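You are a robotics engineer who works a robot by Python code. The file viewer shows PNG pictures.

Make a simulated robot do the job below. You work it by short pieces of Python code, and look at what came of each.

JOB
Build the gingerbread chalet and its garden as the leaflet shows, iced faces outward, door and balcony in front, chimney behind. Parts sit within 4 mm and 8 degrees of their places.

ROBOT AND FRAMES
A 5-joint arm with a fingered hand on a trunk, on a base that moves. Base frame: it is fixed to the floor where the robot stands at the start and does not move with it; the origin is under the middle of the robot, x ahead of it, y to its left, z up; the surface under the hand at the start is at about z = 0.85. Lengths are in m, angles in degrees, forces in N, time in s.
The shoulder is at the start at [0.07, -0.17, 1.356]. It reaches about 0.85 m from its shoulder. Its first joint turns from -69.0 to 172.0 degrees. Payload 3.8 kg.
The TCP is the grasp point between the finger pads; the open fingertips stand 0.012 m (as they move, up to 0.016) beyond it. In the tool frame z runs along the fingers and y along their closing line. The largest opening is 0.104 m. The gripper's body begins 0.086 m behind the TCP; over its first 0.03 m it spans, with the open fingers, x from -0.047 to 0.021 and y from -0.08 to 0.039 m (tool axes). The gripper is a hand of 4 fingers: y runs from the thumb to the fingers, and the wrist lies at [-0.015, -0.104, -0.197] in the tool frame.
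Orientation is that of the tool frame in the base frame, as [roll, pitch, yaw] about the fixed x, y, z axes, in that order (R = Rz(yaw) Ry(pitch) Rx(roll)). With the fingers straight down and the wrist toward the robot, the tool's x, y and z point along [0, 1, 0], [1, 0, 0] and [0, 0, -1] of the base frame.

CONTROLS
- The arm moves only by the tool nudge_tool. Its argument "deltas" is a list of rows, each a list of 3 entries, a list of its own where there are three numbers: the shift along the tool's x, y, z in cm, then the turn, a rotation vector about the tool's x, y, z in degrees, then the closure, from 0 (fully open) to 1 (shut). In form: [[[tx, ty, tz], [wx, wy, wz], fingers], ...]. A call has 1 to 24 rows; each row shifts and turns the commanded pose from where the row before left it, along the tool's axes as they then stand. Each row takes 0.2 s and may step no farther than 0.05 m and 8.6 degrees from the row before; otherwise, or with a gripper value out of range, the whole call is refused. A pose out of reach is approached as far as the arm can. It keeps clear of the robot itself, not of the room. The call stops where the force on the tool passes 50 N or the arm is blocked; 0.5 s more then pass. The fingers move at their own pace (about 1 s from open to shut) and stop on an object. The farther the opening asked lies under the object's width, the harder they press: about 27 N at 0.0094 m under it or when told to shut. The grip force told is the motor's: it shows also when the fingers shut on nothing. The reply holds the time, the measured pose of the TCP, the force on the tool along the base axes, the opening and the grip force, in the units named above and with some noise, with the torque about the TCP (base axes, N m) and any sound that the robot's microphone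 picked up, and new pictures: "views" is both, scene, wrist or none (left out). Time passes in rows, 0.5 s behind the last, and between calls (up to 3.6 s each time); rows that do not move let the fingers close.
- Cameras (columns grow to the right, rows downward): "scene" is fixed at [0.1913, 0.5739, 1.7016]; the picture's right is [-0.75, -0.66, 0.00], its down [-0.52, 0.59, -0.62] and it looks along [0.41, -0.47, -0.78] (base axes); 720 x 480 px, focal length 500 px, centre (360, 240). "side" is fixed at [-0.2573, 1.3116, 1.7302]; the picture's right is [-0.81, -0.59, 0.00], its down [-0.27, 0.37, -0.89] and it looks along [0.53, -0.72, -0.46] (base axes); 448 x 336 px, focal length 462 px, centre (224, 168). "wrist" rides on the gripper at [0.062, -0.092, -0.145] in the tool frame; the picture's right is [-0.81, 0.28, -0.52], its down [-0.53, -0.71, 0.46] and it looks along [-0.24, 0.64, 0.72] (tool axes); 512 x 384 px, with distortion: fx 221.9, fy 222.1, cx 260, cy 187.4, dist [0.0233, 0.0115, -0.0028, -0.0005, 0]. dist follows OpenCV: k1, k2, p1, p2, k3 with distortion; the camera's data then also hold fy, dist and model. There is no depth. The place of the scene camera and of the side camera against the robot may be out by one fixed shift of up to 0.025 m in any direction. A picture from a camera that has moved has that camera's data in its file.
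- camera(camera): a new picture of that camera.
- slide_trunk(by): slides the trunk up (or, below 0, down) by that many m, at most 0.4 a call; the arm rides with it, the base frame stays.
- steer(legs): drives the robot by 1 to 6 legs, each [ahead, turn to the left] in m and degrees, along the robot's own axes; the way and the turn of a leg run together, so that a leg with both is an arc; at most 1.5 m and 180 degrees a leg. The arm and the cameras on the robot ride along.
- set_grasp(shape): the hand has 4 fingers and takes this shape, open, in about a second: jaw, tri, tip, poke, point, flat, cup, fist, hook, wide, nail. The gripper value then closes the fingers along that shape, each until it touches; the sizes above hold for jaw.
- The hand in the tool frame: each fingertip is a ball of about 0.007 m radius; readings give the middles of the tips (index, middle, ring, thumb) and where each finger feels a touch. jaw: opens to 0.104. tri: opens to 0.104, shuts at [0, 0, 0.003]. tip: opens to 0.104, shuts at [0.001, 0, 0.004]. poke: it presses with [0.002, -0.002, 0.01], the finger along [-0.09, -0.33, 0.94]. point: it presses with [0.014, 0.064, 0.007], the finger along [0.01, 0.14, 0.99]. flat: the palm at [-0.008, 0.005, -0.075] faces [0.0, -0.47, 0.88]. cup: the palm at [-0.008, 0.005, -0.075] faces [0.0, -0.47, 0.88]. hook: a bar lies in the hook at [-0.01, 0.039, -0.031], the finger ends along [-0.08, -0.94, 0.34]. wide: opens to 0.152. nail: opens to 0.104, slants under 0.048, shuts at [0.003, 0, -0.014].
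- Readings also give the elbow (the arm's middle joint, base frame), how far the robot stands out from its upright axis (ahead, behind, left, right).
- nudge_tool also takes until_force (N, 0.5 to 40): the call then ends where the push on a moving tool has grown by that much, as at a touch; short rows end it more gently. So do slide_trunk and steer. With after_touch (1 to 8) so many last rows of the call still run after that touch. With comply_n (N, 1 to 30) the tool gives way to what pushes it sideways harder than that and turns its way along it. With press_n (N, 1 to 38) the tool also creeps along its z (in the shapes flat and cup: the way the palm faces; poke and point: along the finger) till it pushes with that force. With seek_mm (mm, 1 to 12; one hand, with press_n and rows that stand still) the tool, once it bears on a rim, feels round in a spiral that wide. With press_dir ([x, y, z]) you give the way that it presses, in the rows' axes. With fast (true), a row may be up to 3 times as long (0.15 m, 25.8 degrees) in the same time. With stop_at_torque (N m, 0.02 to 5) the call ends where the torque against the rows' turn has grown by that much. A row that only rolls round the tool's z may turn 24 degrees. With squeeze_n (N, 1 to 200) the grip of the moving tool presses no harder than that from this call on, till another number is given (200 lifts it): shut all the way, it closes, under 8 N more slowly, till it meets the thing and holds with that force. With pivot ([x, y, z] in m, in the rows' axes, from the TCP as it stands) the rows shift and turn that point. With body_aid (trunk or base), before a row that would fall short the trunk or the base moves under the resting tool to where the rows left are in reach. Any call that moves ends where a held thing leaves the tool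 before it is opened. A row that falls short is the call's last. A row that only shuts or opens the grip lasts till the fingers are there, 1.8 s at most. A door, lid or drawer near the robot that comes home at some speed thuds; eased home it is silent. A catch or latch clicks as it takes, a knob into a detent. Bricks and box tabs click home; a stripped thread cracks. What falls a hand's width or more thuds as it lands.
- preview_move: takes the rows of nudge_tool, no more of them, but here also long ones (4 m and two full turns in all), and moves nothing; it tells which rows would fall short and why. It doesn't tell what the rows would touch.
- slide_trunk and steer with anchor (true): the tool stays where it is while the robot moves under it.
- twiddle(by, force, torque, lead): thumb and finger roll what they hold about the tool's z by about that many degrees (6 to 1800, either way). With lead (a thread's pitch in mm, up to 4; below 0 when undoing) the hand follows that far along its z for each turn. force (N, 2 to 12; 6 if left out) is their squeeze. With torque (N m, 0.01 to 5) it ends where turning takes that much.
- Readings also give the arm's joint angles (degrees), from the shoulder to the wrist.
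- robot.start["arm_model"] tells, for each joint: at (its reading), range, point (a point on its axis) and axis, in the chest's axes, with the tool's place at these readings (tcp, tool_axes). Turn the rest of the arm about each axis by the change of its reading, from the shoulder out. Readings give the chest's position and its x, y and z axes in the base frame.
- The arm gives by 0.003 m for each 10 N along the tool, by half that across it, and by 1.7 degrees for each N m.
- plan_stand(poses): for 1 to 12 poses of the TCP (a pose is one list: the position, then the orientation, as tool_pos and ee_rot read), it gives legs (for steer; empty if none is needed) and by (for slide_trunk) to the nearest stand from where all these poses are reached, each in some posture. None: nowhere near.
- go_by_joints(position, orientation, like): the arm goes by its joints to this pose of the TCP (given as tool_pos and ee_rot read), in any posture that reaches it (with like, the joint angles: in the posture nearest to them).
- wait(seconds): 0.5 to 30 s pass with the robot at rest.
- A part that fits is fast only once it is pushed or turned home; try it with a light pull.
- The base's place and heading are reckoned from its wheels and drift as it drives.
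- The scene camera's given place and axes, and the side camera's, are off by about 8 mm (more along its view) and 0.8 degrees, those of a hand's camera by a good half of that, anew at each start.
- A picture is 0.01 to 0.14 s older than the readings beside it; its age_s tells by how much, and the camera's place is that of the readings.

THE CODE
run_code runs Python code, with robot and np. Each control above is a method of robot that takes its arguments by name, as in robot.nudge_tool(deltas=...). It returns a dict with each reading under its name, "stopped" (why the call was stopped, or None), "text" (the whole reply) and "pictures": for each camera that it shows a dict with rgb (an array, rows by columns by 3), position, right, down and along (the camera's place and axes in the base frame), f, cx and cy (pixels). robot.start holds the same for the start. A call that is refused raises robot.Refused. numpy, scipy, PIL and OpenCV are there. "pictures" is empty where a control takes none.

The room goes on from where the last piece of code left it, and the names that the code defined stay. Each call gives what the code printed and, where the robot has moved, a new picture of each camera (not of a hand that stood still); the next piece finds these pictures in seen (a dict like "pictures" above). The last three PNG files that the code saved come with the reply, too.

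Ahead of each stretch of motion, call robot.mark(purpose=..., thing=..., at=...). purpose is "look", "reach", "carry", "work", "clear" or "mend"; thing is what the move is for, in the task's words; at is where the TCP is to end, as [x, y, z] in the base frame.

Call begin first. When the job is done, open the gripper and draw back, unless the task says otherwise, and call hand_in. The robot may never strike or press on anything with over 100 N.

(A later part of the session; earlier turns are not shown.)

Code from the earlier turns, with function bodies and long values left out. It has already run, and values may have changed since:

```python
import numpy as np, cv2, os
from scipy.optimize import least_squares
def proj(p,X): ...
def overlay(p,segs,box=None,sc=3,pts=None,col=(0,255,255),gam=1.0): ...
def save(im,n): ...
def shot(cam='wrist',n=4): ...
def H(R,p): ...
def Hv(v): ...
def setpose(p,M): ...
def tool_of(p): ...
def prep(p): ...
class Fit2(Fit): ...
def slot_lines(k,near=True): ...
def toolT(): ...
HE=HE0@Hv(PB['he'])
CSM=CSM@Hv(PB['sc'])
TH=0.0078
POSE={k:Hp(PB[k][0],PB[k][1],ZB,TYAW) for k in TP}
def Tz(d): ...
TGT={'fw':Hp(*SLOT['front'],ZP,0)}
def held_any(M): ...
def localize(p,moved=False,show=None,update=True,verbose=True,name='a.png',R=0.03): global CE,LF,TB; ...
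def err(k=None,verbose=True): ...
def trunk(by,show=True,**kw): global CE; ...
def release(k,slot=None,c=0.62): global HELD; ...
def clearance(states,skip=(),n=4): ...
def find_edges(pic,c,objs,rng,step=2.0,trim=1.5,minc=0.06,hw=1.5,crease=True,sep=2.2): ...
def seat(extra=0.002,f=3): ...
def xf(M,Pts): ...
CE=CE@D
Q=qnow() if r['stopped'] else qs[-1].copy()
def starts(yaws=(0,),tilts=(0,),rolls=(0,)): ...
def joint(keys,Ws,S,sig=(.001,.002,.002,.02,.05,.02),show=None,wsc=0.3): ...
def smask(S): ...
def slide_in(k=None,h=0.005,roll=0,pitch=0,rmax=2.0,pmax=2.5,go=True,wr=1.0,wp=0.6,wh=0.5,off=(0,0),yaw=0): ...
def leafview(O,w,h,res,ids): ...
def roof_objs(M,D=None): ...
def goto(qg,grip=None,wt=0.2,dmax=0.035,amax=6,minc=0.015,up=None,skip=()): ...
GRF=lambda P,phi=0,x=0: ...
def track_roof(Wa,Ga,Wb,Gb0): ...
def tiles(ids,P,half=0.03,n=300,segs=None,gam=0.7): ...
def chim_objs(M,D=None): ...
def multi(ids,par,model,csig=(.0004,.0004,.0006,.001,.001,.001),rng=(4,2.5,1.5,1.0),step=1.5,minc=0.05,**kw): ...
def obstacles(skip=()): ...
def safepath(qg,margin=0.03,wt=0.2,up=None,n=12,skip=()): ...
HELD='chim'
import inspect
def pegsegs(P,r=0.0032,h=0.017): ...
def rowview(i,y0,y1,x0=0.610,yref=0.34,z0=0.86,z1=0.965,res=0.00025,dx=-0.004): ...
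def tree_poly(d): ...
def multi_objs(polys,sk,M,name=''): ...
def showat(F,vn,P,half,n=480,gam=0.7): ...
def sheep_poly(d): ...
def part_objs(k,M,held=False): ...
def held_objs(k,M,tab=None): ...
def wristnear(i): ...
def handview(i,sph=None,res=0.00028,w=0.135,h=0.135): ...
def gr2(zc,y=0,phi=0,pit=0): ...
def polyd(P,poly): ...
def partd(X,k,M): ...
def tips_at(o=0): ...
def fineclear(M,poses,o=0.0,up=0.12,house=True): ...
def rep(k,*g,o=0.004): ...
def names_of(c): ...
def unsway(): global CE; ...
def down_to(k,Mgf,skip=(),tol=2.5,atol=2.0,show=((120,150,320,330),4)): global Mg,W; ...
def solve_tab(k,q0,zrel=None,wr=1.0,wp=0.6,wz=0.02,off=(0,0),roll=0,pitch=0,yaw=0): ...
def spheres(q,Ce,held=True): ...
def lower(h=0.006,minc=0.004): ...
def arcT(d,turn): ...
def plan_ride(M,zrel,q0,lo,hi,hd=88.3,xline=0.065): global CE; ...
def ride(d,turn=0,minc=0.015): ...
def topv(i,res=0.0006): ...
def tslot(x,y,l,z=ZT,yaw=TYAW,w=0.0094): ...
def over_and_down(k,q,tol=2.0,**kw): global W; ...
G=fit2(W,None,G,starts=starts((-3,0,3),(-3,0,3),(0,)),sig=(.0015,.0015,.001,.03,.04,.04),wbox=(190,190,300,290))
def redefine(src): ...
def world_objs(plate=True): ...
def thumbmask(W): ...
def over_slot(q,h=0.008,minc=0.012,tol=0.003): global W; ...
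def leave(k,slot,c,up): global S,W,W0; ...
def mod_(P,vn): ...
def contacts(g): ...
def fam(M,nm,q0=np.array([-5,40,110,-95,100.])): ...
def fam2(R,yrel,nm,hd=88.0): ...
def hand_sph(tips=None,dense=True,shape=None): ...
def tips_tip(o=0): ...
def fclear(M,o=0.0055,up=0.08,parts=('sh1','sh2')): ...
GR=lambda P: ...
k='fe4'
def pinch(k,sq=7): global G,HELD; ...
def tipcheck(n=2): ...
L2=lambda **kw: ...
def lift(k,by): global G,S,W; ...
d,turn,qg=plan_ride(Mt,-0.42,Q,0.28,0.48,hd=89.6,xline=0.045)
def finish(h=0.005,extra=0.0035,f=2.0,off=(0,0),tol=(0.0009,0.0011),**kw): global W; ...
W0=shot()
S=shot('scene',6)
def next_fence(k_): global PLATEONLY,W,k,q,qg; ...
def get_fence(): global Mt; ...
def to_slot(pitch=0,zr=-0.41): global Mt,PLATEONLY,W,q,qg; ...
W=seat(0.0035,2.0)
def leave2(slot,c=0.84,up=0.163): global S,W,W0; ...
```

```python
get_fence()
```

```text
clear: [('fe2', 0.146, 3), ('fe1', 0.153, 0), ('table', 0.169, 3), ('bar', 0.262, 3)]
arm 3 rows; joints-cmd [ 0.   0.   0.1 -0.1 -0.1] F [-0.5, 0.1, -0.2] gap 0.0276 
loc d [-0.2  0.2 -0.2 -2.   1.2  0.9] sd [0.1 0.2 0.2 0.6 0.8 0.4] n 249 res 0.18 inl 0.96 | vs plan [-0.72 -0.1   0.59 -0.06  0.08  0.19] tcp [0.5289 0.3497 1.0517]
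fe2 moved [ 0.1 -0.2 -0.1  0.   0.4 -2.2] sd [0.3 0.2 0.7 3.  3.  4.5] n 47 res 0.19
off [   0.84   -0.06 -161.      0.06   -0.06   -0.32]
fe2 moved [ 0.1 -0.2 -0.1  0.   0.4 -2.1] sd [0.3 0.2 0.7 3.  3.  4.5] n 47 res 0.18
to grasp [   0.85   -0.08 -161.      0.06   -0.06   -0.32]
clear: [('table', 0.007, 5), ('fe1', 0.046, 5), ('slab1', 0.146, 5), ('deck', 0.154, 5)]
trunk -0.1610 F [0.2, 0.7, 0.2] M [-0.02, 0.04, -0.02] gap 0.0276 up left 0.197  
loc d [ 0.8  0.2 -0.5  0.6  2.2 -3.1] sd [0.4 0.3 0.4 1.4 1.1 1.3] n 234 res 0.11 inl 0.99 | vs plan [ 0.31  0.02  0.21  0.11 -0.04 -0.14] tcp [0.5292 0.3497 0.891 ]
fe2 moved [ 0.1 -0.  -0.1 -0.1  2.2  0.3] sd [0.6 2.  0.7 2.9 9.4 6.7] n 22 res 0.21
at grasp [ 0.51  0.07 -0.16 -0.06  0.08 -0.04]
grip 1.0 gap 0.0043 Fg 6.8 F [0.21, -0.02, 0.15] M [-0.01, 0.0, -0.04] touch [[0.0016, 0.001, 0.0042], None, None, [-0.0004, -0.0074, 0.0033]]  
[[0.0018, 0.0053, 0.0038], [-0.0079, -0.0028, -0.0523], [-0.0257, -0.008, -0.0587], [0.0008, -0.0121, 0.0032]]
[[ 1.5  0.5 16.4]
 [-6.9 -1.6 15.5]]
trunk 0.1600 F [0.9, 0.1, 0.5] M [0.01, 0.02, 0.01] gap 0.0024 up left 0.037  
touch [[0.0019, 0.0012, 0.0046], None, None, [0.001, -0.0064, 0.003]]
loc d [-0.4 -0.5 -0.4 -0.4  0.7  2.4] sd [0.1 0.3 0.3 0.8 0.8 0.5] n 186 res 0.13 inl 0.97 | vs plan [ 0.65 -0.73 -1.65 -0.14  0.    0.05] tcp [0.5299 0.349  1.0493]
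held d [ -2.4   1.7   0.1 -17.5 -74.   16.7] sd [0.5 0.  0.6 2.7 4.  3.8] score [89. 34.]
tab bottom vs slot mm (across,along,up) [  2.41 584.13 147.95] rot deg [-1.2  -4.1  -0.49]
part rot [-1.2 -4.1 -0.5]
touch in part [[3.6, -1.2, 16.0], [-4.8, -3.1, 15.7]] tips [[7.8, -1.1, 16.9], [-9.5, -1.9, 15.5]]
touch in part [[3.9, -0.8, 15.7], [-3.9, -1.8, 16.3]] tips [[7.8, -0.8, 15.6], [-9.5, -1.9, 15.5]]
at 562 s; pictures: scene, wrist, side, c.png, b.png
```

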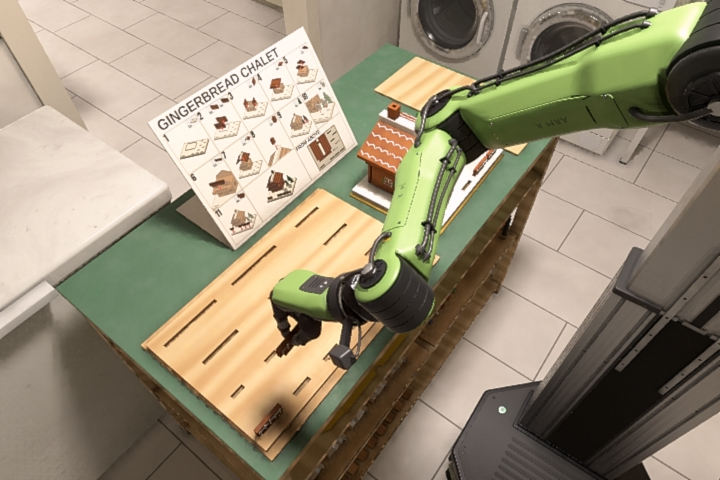

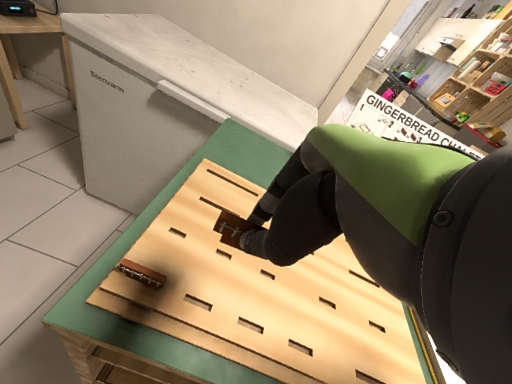

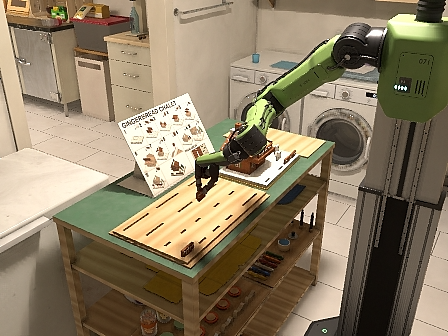

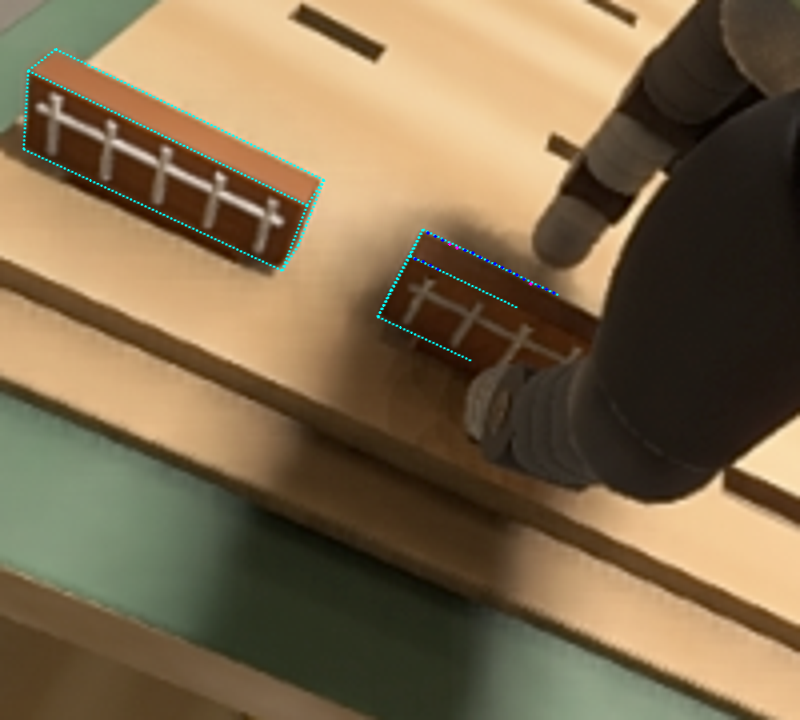

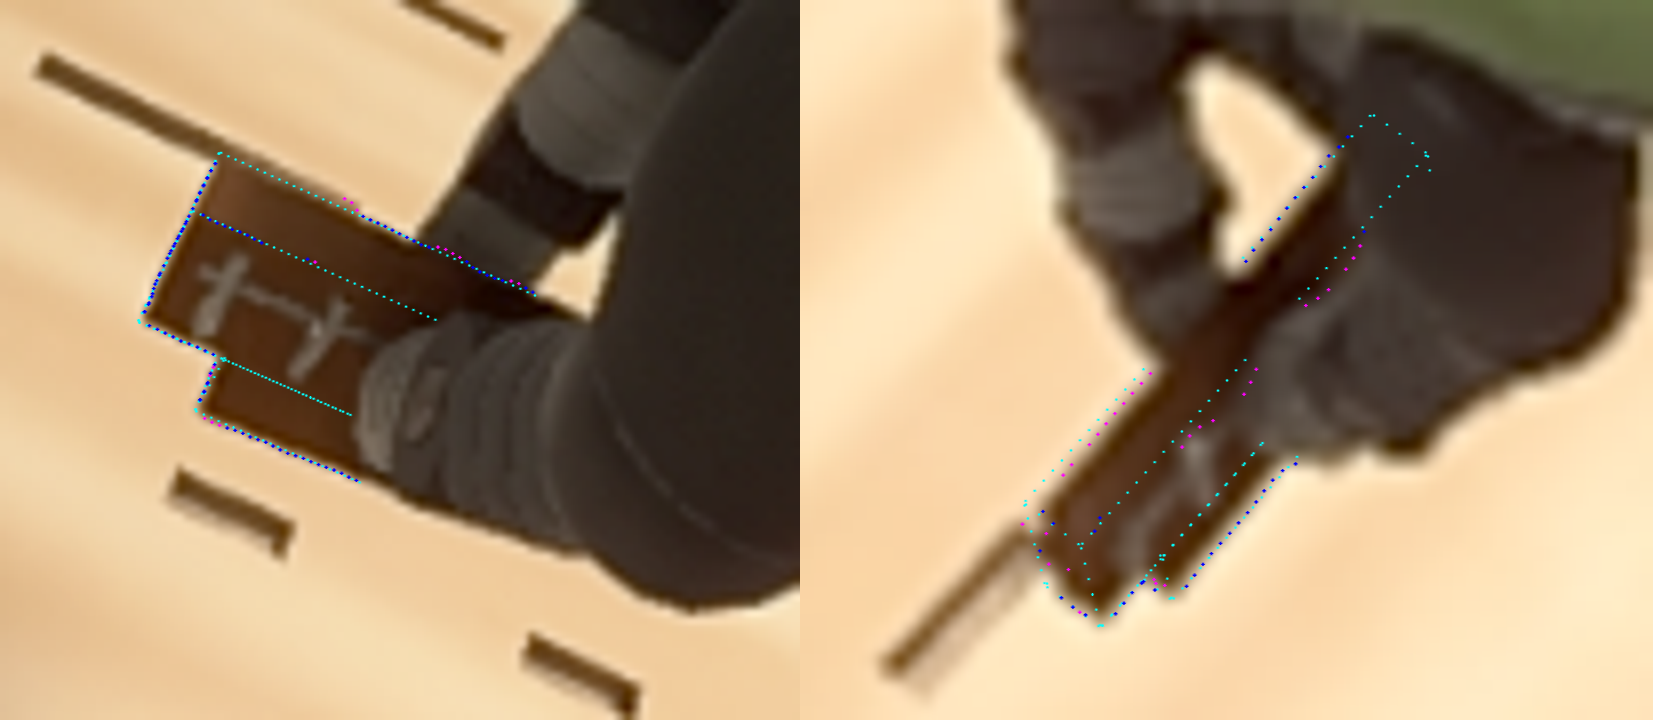

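```python
redefine(inspect.getsource(hand_sph).replace("27+.62*oi,-41,9","(24.5 if shape=='tip' else 27)+.62*oi,-41,9"))
to_slot(pitch=-3.0,zr=-0.405)
```

```text
drive 0.000 q [-17.  50. 117. -98. 111.] zrel -0.406 xrel 0.358 yrel -0.486
leg -0.585 0 ends [ 0.046 -0.598  1.448 90.369]
clear: [('bar', 0.05, 35), ('slab-1', 0.052, 36), ('slab1', 0.052, 36), ('rail', 0.061, 38)]
drove [-0.603 -0.004] -0.2  
coarse [604.7644  -0.0045   0.009    0.015 ] of 1269
loc d [-5.  10.4 -0.3 -0.2  3.   7. ] sd [0.1 0.1 0.1 0.3 0.4 0.3] n 1162 res 0.18 inl 0.93 | vs plan [-5.35 11.54  1.14  0.07  0.12  0.48] tcp [ 0.5339 -0.2444  1.0498]
sway [-0.1  0.4 -0.1]
base [ 0.049 -0.608  1.45  90.586]
loc d [-0.3  0.2 -0.3 -0.6  0.8  1.3] sd [0.1 0.1 0.1 0.4 0.9 0.4] n 539 res 0.10 inl 0.97 | vs plan [-0.35  0.55 -0.04 -0.04 -0.13  0.08] tcp [ 0.5336 -0.2442  1.0498]
held d [-0.4 -0.3  0.4 19.2 -3.4 11.6] sd [0.4 0.  0.5 3.2 4.1 5.1] score [79. 28.]
tab bottom vs slot mm (across,along,up) [  5.76  -8.67 148.85] rot deg [-0.06 -4.29  0.58]
touch in part [[3.8, -0.1, 15.7], [-4.1, -1.6, 15.9]] tips [[8.2, -0.7, 15.2], [-9.1, -1.6, 15.2]]
sway [-0.1  0.4 -0.1]
tab [  0.   -0.  147.4] rot [ 0.   -2.93  0.  ] q [ -13.    48.1  115.4 -100.2  107.4] zrel -0.400
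clear: [('bar', 0.059, 0), ('slab-1', 0.059, 0), ('rail', 0.062, 0), ('slab1', 0.067, 4)]
0.058780316953289925
finger clearance at release ('deck', np.float64(5.1))
at 566 s; pictures: scene, wrist, side, b.png
```

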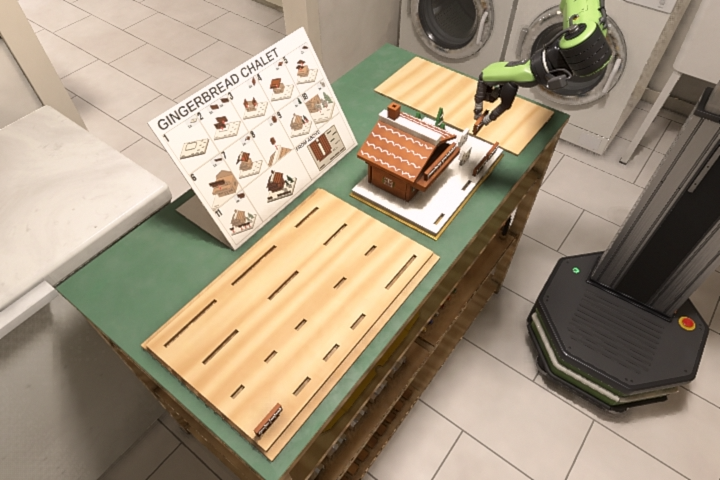

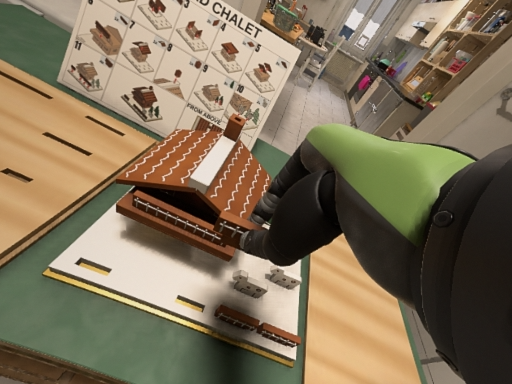

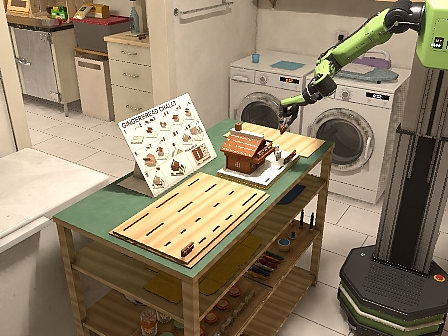

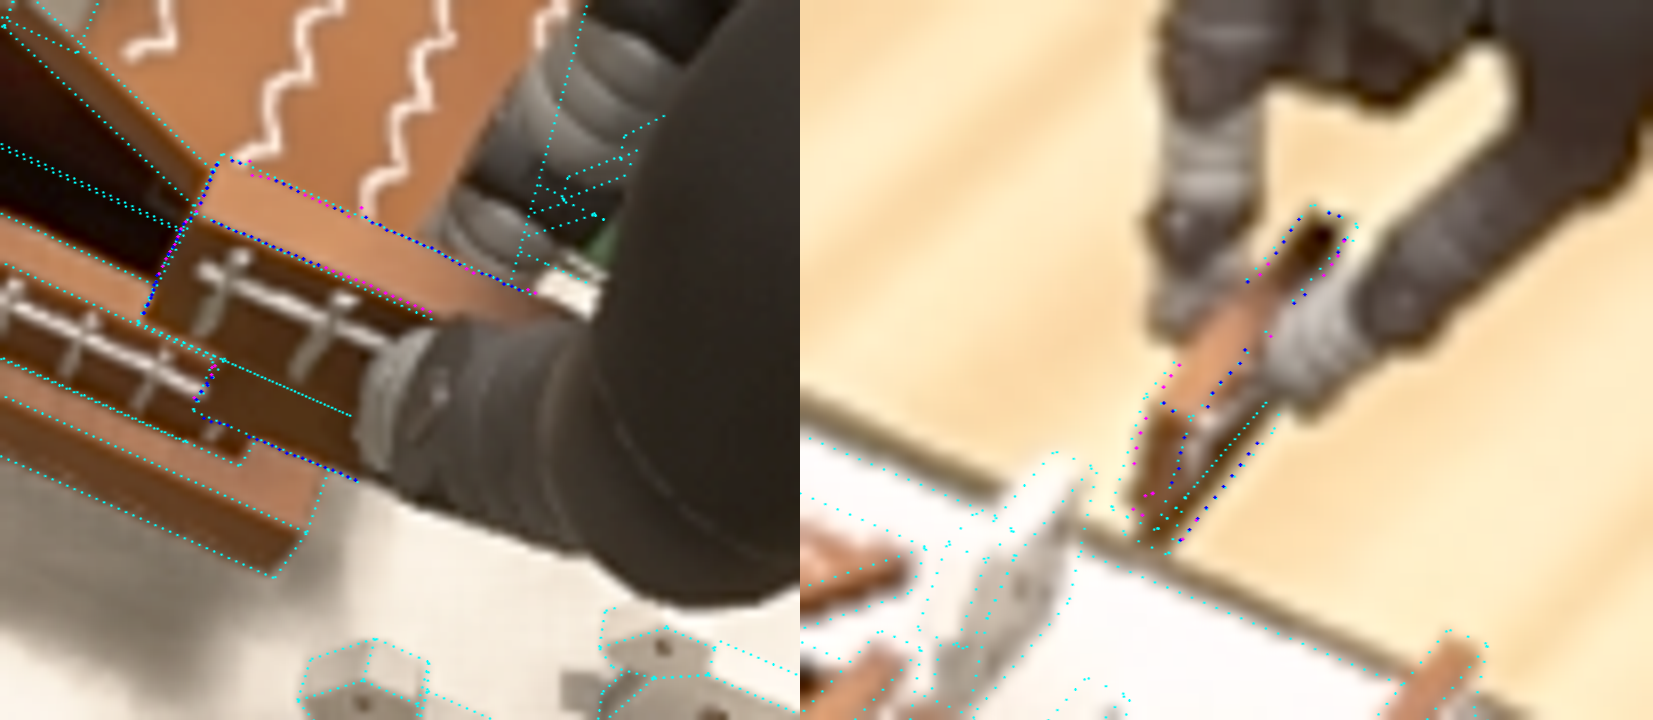

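```python
q=solve_tab(k,qg,-0.405,wz=0.02,off=(0.0014,-0.0002),pitch=-3.3); over_slot(q,h=0.005); tipcheck(2)
```

```text
tab [  1.4  -0.2 149.1] rot [ 0.  -3.2  0. ] q [ -13.1   48.4  115.5 -100.3  107.5] zrel -0.398
clear: [('bar', 0.059, 0), ('slab-1', 0.059, 0), ('rail', 0.062, 0), ('slab1', 0.066, 2)]
arm 3 rows; joints-cmd [-0.  -0.  -0.   0.1 -0.1] F [-0.3, -0.3, 0.3] gap 0.0024 
loc d [-0.4  0.4 -0.2 -0.5  0.6  1.9] sd [0.1 0.1 0.1 0.4 0.9 0.4] n 547 res 0.10 inl 0.98 | vs plan [ 0.35  0.04 -0.17 -0.01 -0.01  0.16] tcp [ 0.5302 -0.2357  1.0498]
tab bottom vs slot mm (across,along,up) [  1.74  -0.16 148.88] rot deg [ 0.   -3.21  0.16]
clear: [('table', 0.004, 24), ('deck', 0.006, 24), ('fe3', 0.006, 24), ('rail', 0.017, 22)]
trunk -0.1439 F [0.4, 0.4, -0.5] M [0.03, 0.02, -0.01] gap 0.0024 up left 0.181  
loc d [-0.1 -0.2 -0.2 -0.1  2.8  0.1] sd [0.1 0.1 0.1 0.5 0.7 0.5] n 513 res 0.16 inl 0.98 | vs plan [-0.62 -0.25  0.53  0.03  0.11  0.03] tcp [ 0.5295 -0.236   0.9065]
held d [  0.    0.3   0.2 -20.6  -1.6 -14.1] sd [0.4 0.  0.5 2.9 4.5 4.3] score [98. 25.]
tab bottom vs slot mm (across,along,up) [ 1.15 -0.68  5.63] rot deg [-1.12 -3.2  -0.64]
touch in part [[3.4, -1.6, 16.2], [-4.7, -1.8, 15.4]] tips [[8.1, -0.8, 15.1], [-9.2, -2.0, 15.0]]
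touch in part [[3.9, -0.6, 15.7], [-4.4, -1.4, 16.0]] tips [[8.1, -0.8, 15.1], [-9.2, -2.0, 15.0]]
at 569 s; pictures: scene, wrist, side, b.png
```

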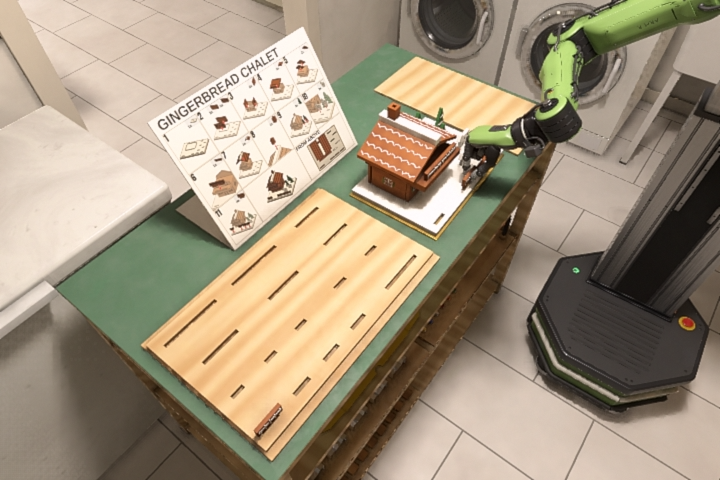

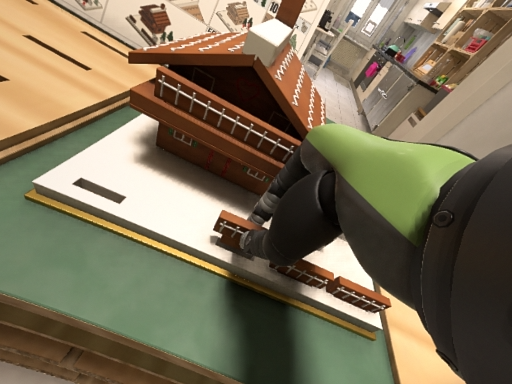

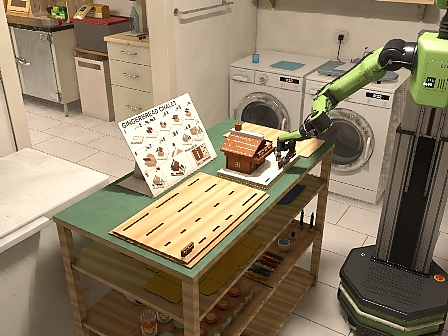

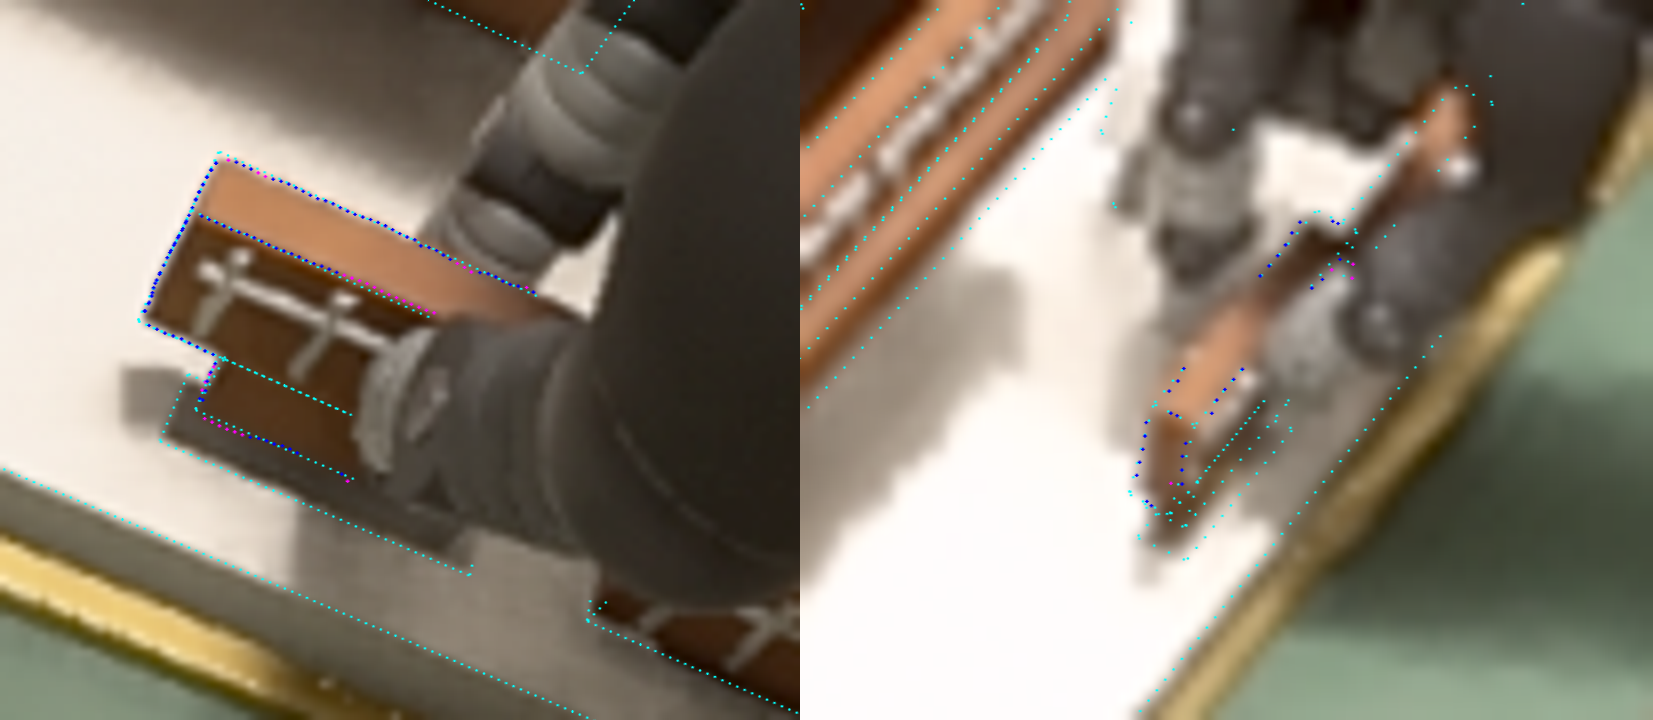

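```python
W=seat(0.0035,2.0); save(overlay(setpose(W,W['MT']@HE),slot_lines('f2'),(195,190,295,280),8,gam=0.7),'a.png')
for o in (0.004,0.0055,0.0075): print(o,fclear(toolT(),o))
```

```text
trunk -0.0210 F [-0.8, -0.1, 0.2] M [0.0, 0.04, -0.02] gap 0.0024 up left 0.187 STOP after -0.0060: the force on the tool changed by as much as was asked; the c 
loc d [-0.7  0.  -0.  -2.5  1.5 -0.6] sd [0.1 0.2 0.1 0.9 1.  0.7] n 503 res 0.16 inl 0.95 | vs plan [ 0.19  1.2   0.46 -0.14 -0.15 -0.08] tcp [ 0.5297 -0.2348  0.9009]
tab bottom vs slot mm (across,along,up) [1.44 0.45 0.08] rot deg [-1.26 -3.35 -0.72]
0.004 ('deck', np.float64(6.7))
0.0055 ('deck', np.float64(5.8))
0.0075 ('deck', np.float64(4.1))
at 571 s; pictures: scene, wrist, side, a.png
```

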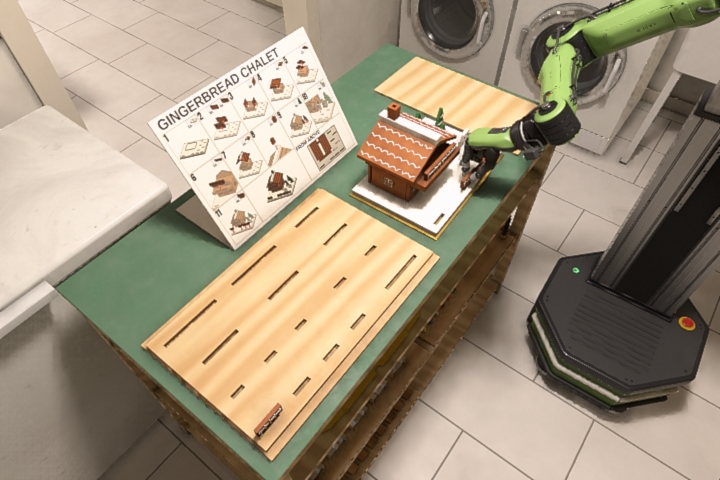

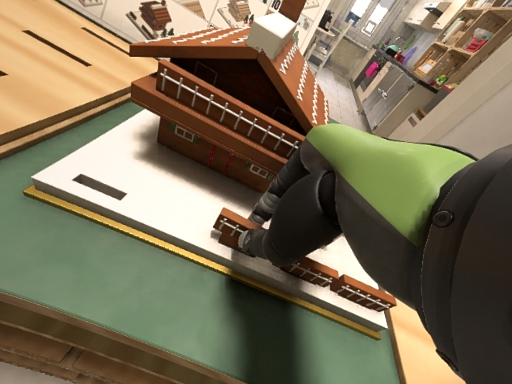

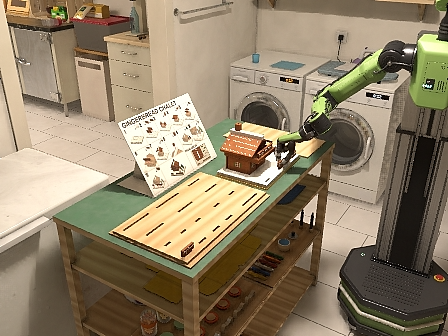

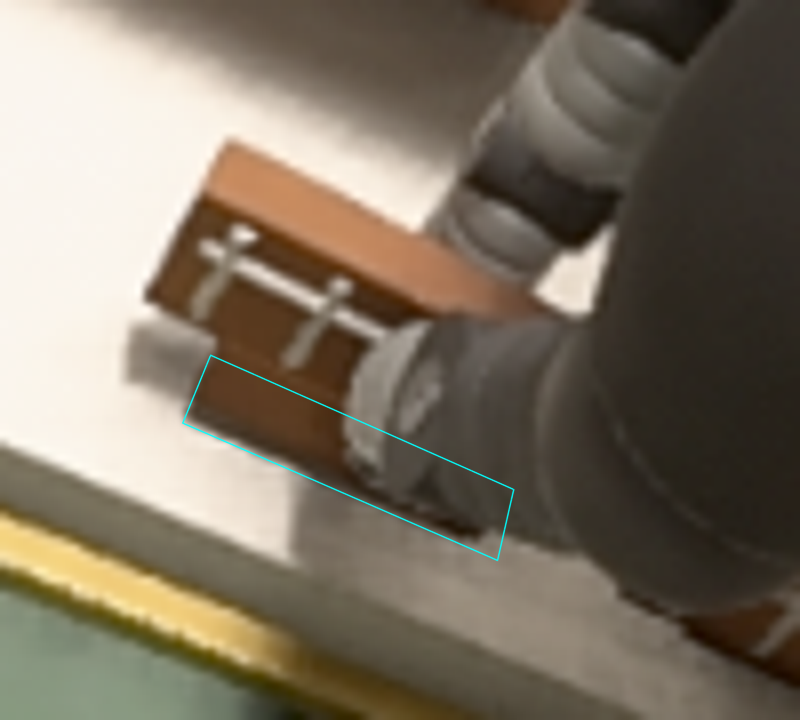

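```python
L2(sts=starts((-4,0,3),(-2,2),(0,4,8)),sig=(.001,.001,.001,.08,.05,.05)); tipcheck(1)
D=np.linalg.inv(TGT[k])@toolT()@G; print('tab corners',(xf(D,np.array([[x,y,-0.0119] for y in(0.018,-0.018) for x in(-TH/2,TH/2)]))*1000).round(1))
```

```text
loc d [-0.   0.  -0.  -2.6  1.6 -0.1] sd [0.1 0.2 0.1 0.9 1.  0.7] n 503 res 0.15 inl 0.96 | vs plan [-0.    0.01  0.   -0.    0.   -0.01] tcp [ 0.5297 -0.2347  0.9009]
held d [  0.1   0.2   0.4  26.2  91.4 -38.1] sd [0.4 0.  0.5 3.  5.  5.5] score [111.  18.]
tab bottom vs slot mm (across,along,up) [-1.21  1.67  0.75] rot deg [ 0.34  1.85 -2.92]
touch in part [[4.6, -1.6, 15.4], [-4.3, -1.1, 15.2]] tips [[8.4, -0.9, 15.1], [-10.1, -1.9, 13.4]]
tab corners [[ -4.2  19.8   1. ]
 [  3.6  19.4   0.7]
 [ -6.  -16.1   0.8]
 [  1.8 -16.5   0.5]]
at 571 s; pictures: b.png
```

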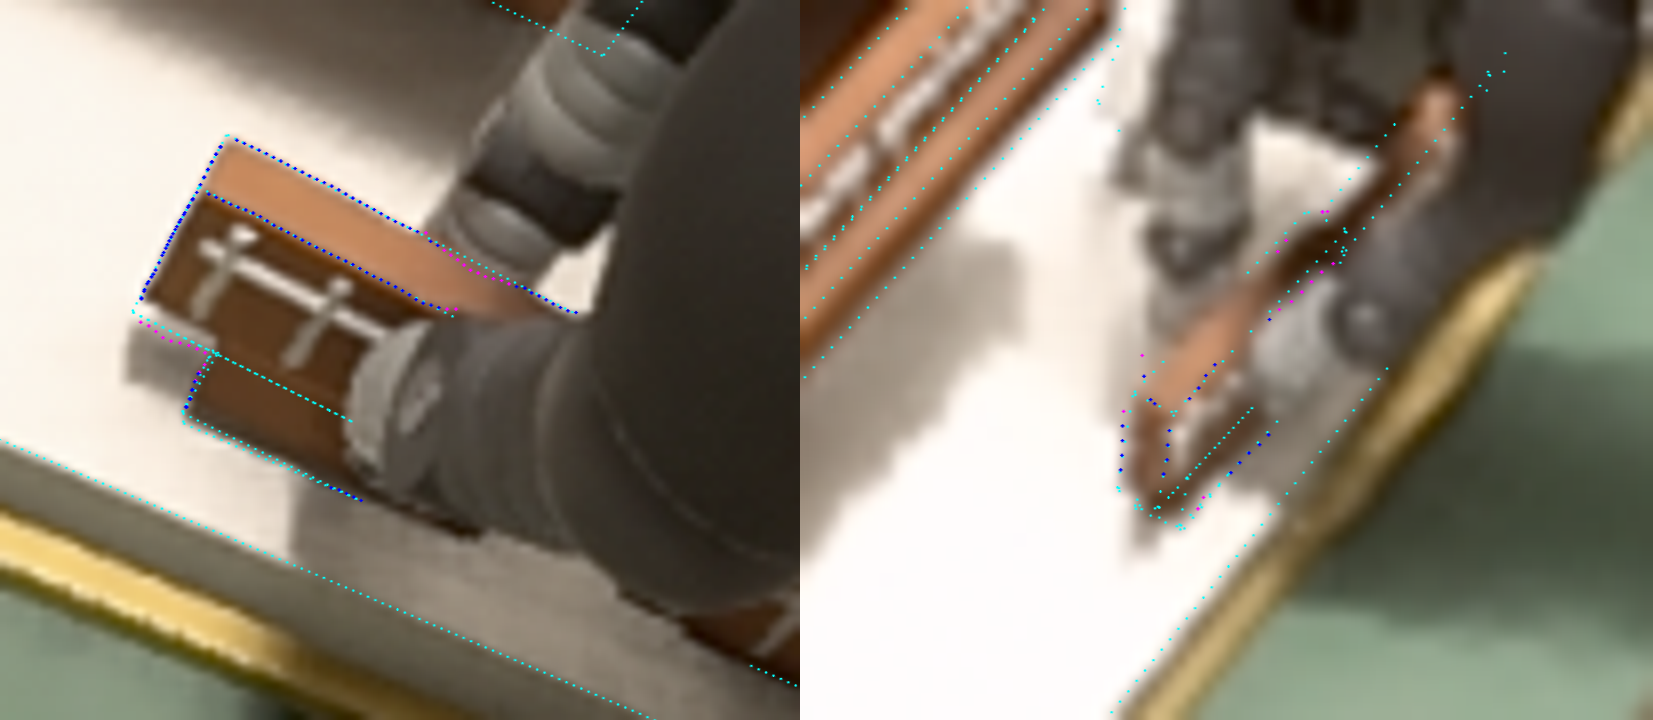

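```python
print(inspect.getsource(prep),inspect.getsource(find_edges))
W8=shot(n=12); W8['MT']=toolT(); W8['tool']=tool_of(W8); rgb=W8['rgb'].astype(float); ch=(rgb[...,0]-rgb[...,2])/(rgb.sum(2)+20)
a=np.clip(ch*700,0,255).astype(np.uint8); a=np.dstack([a]*3); b=dict(setpose(W8,W8['MT']@HE)); b['rgb']=a
save(np.hstack([overlay(setpose(W8,W8['MT']@HE),[],(205,200,265,265),14,gam=0.6),overlay(b,slot_lines('f2'),(205,200,265,265),14)]),'a.png')
```

```text
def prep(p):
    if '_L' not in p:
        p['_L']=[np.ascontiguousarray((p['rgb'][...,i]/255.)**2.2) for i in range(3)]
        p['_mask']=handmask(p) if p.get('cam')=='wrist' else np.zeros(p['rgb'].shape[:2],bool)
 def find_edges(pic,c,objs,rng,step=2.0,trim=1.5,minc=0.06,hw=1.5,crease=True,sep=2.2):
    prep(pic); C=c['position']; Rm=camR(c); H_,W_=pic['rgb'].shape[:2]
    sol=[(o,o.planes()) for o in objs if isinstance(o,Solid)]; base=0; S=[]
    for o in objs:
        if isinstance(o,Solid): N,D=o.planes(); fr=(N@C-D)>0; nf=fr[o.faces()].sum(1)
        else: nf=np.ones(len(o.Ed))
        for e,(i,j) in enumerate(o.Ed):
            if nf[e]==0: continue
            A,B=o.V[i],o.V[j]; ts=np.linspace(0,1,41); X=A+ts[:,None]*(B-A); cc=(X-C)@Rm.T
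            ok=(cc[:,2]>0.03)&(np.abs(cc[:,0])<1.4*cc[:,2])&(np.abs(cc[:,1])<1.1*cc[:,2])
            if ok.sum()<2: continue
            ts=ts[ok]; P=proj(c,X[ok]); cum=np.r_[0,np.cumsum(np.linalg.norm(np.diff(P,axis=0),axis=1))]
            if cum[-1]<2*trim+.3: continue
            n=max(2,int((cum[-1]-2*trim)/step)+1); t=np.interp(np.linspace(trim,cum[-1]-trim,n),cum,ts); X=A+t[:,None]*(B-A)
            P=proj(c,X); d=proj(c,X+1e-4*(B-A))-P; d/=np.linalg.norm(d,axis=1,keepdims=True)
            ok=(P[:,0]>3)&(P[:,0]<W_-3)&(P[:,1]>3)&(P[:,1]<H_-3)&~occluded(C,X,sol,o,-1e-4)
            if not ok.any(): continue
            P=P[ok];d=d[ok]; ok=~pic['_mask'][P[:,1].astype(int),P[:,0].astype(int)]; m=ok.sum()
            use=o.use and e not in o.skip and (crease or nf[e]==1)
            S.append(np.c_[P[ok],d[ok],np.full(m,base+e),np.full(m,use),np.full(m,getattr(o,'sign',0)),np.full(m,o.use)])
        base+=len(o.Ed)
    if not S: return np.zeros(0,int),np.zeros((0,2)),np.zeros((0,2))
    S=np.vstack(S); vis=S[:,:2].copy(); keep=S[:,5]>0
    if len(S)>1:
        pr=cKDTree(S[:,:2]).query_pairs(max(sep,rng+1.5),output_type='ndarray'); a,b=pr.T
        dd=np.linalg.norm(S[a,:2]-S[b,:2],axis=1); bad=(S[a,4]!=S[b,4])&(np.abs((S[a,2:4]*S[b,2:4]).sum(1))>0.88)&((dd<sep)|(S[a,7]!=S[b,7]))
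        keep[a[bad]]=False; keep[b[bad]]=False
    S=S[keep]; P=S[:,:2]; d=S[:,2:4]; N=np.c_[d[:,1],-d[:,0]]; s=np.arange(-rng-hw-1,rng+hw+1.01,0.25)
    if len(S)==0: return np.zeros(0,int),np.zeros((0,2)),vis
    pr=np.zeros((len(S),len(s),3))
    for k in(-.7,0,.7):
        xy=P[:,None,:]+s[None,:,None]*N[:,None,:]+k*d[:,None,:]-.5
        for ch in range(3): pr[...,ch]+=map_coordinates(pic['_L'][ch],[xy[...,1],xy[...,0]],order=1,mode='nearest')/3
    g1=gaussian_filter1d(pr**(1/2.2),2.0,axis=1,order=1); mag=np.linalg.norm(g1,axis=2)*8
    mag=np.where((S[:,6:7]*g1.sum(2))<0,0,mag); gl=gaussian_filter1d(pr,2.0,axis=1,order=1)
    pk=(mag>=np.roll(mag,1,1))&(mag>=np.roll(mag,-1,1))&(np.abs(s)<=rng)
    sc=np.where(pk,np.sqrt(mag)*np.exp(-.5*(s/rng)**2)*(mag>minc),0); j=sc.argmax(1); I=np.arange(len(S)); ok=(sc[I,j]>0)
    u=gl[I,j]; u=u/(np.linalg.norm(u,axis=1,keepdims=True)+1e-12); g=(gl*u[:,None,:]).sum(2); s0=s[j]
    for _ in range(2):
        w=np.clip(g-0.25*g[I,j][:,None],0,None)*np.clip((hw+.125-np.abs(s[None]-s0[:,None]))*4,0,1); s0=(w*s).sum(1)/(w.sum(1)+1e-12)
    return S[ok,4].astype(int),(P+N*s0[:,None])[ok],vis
at 571 s; pictures: a.png
```

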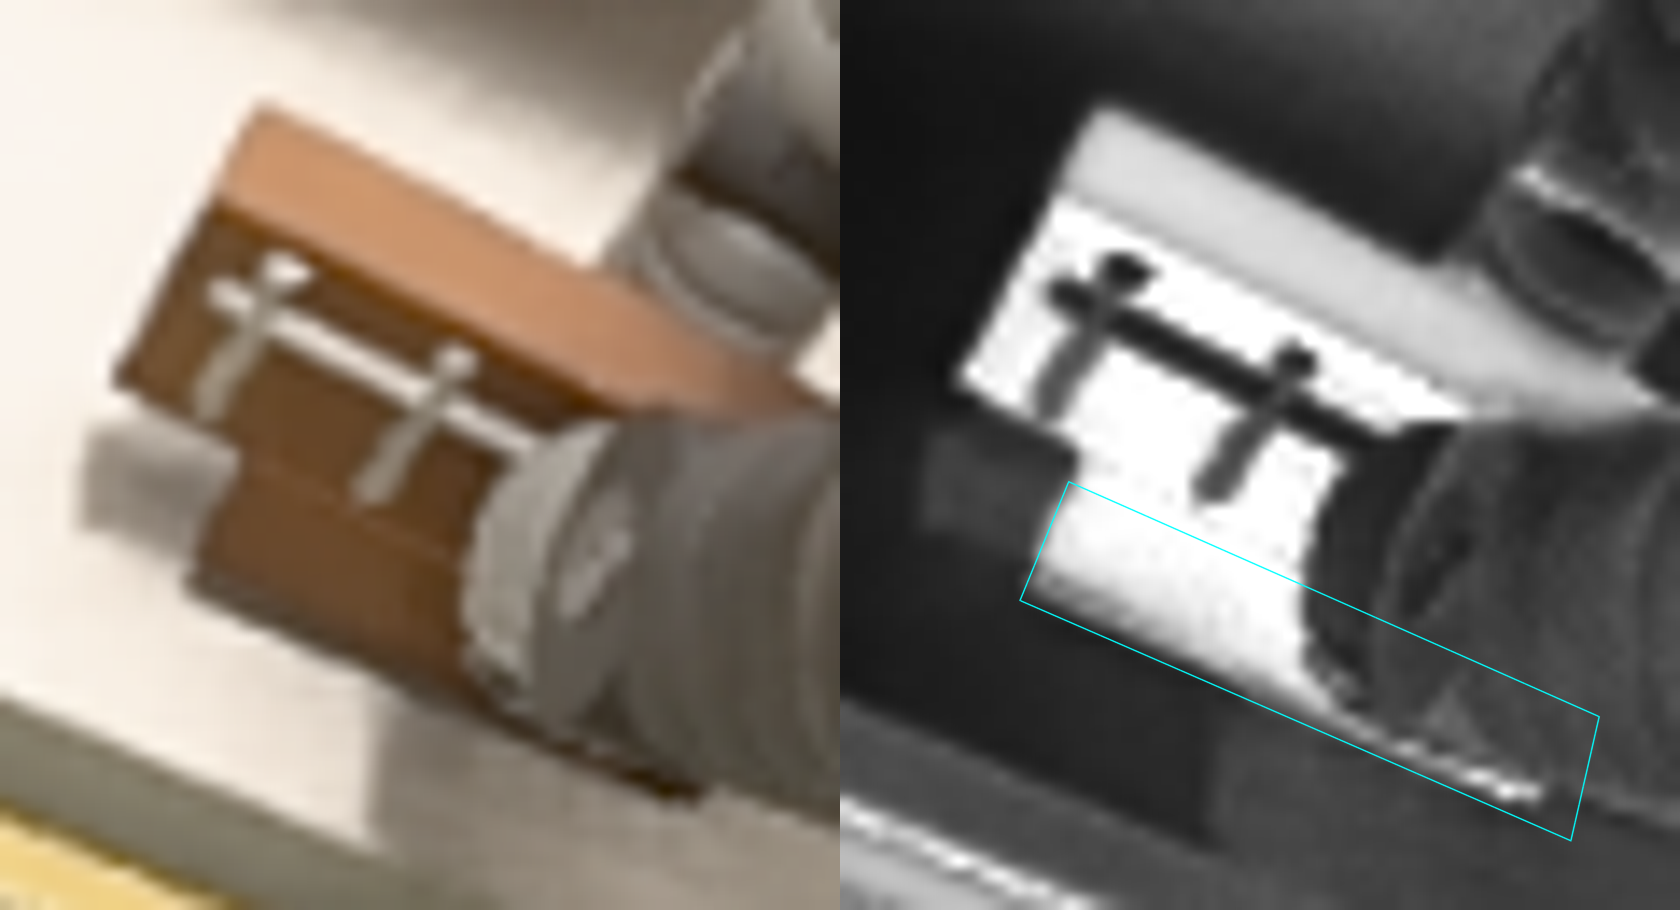

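```python
def chromafit(W8,sts,sig=(.0007,.001,.0007,.08,.06,.05),show=True):
    global G
    rgb=W8['rgb'].astype(float); ch=(rgb[...,0]-rgb[...,2])/(rgb.sum(2)+20); Wm=thumbmask(W8); C=dict(Wm); C.pop('_L'); C['rgb']=np.dstack([(np.clip(ch*2.7,0,1)**(1/2.2)*255).astype(np.uint8)]*3); C['_L']=[np.ascontiguousarray(np.clip(ch*2.7,0,1))]*3
    S_=shot('scene',6); smask(S_); MT=W8['MT']; G1=G.copy(); Cc=H(np.eye(3),np.linalg.inv(G1)[:3,3]); Ci=np.linalg.inv(Cc); cw=setpose(W8,MT@HE); res=[]
    def mod(P,vn):
        o=held_any(MT@G1@Cc@Hv(P['g'])@Ci)
        if vn=='W': o[1].use=False; o[2].use=False
        return o
    for st in sts:
        F=Fit2({'g':(np.zeros(6),sig),'s':(np.zeros(3),[.0006]*3)},mod,{'W':(Wm,lambda P:cw,0.2),'C':(C,lambda P:cw,0.3),'S':(S_,lambda P:setpose(S_,H(np.eye(3),P['s'])@CSM),0.3)}); F.P['g']=np.array(st,float)
        try:
            for g in (2.5,1.5): F.run((g,),step=1.0,minc=0.1,crease=False,sep=0)
            F.run((1.0,1.0),step=1.0,minc=0.07,sep=0)
        except Exception as e: continue
        res.append((sum(np.sum(np.exp(-(F.vres(F.P,v)/.4)**2)) for v in 'WCS'),F))
    F=max(res,key=lambda a:a[0])[1]; G=G1@Cc@Hv(F.P['g'])@Ci; print((F.P['g']*1000).round(1),(F.sd['g']*1000).round(1))
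    if show: save(np.hstack([F.show('W',(205,200,265,265),12,gam=0.6),F.show('C',(205,200,265,265),12)]),'b.png')
    D=np.linalg.inv(TGT[HELD])@toolT()@G; err(); print('tab corners',(xf(D,np.array([[x,y,-0.0119] for y in(0.018,-0.018) for x in(-TH/2,TH/2)]))*1000).round(1).tolist())
chromafit(W8,starts((-1,2),(-6,-3),(1,4)))
```

```text
[ -0.1  -0.1  -0.1  -5.5 -11.8 -17.3] [0.4 0.  0.4 3.8 5.4 5.8]
tab bottom vs slot mm (across,along,up) [-0.92  1.44  0.63] rot deg [-0.01  1.19 -3.91]
tab corners [[-3.6, 19.7, 0.7], [4.2, 19.1, 0.5], [-6.0, -16.2, 0.7], [1.7, -16.8, 0.6]]
at 571 s; pictures: b.png
```

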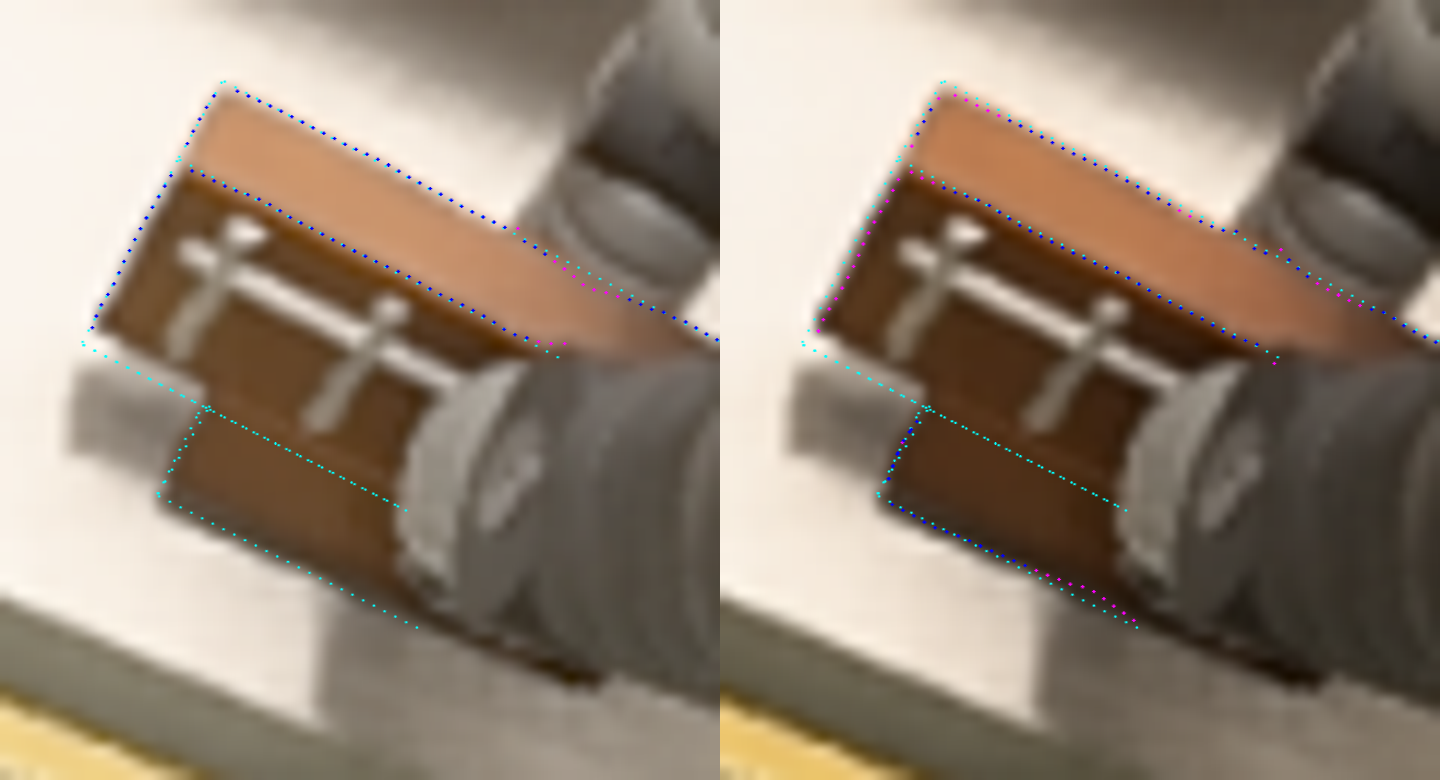

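```python
cw=setpose(W8,W8['MT']@HE); uv=np.array([(263,92),(211,195),(104,387),(236,458),(188,566)])/14+[205,200]
Xp=np.array([(TH/2,.0279,.022),(-TH/2,.0279,.022),(-TH/2,.0279,0),(-TH/2,.018,0),(-TH/2,.018,-.0119)])
G1=G.copy(); Cc=H(np.eye(3),np.linalg.inv(G1)[:3,3]); Ci=np.linalg.inv(Cc); GM=lambda v:G1@Cc@Hv(v)@Ci
def f_(v):
    M=W8['MT']@GM(v); e=(proj(cw,xf(M,Xp))-uv).ravel()/0.3; a,b=proj(cw,xf(M,np.array([(TH/2,.0279,.022),(TH/2,-.01,.022)]))); n=(b-a)[::-1]*[1,-1]; n/=np.linalg.norm(n)
    return np.r_[e,(np.array([(600,272),(830,410)])/14+[205,200]-a)@n/0.2,v[:3]/0.0006]
v=least_squares(f_,np.zeros(6),x_scale=.01).x; print(v*1000,f_(v).round(1)); G=GM(v); err()
D=np.linalg.inv(TGT[k])@toolT()@G; print('tab corners',(xf(D,np.array([[x,y,-0.0119] for y in(0.018,-0.018) for x in(-TH/2,TH/2)]))*1000).round(1).tolist())
save(overlay(cw,[(s_.V[a],s_.V[b]) for s_ in held_objs(k,toolT()@G)[:2] for a,b in s_.Ed],(205,200,275,265),14,gam=0.6),'a.png')
```

```text
[ -0.2849  -0.1784  -0.2928  15.9004 -46.6561 -14.216 ] [ 0.5  0.3 -0.3 -1.8 -1.2  0.2  2.   2.  -0.5 -1.7  2.  -1.4 -0.5 -0.3 -0.5]
tab bottom vs slot mm (across,along,up) [0.3  1.7  0.29] rot deg [ 0.8  -1.52 -4.73]
tab corners [[-2.1, 20.0, 0.5], [5.7, 19.3, 0.7], [-5.1, -15.9, -0.1], [2.7, -16.6, 0.1]]
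at 571 s; pictures: a.png
```

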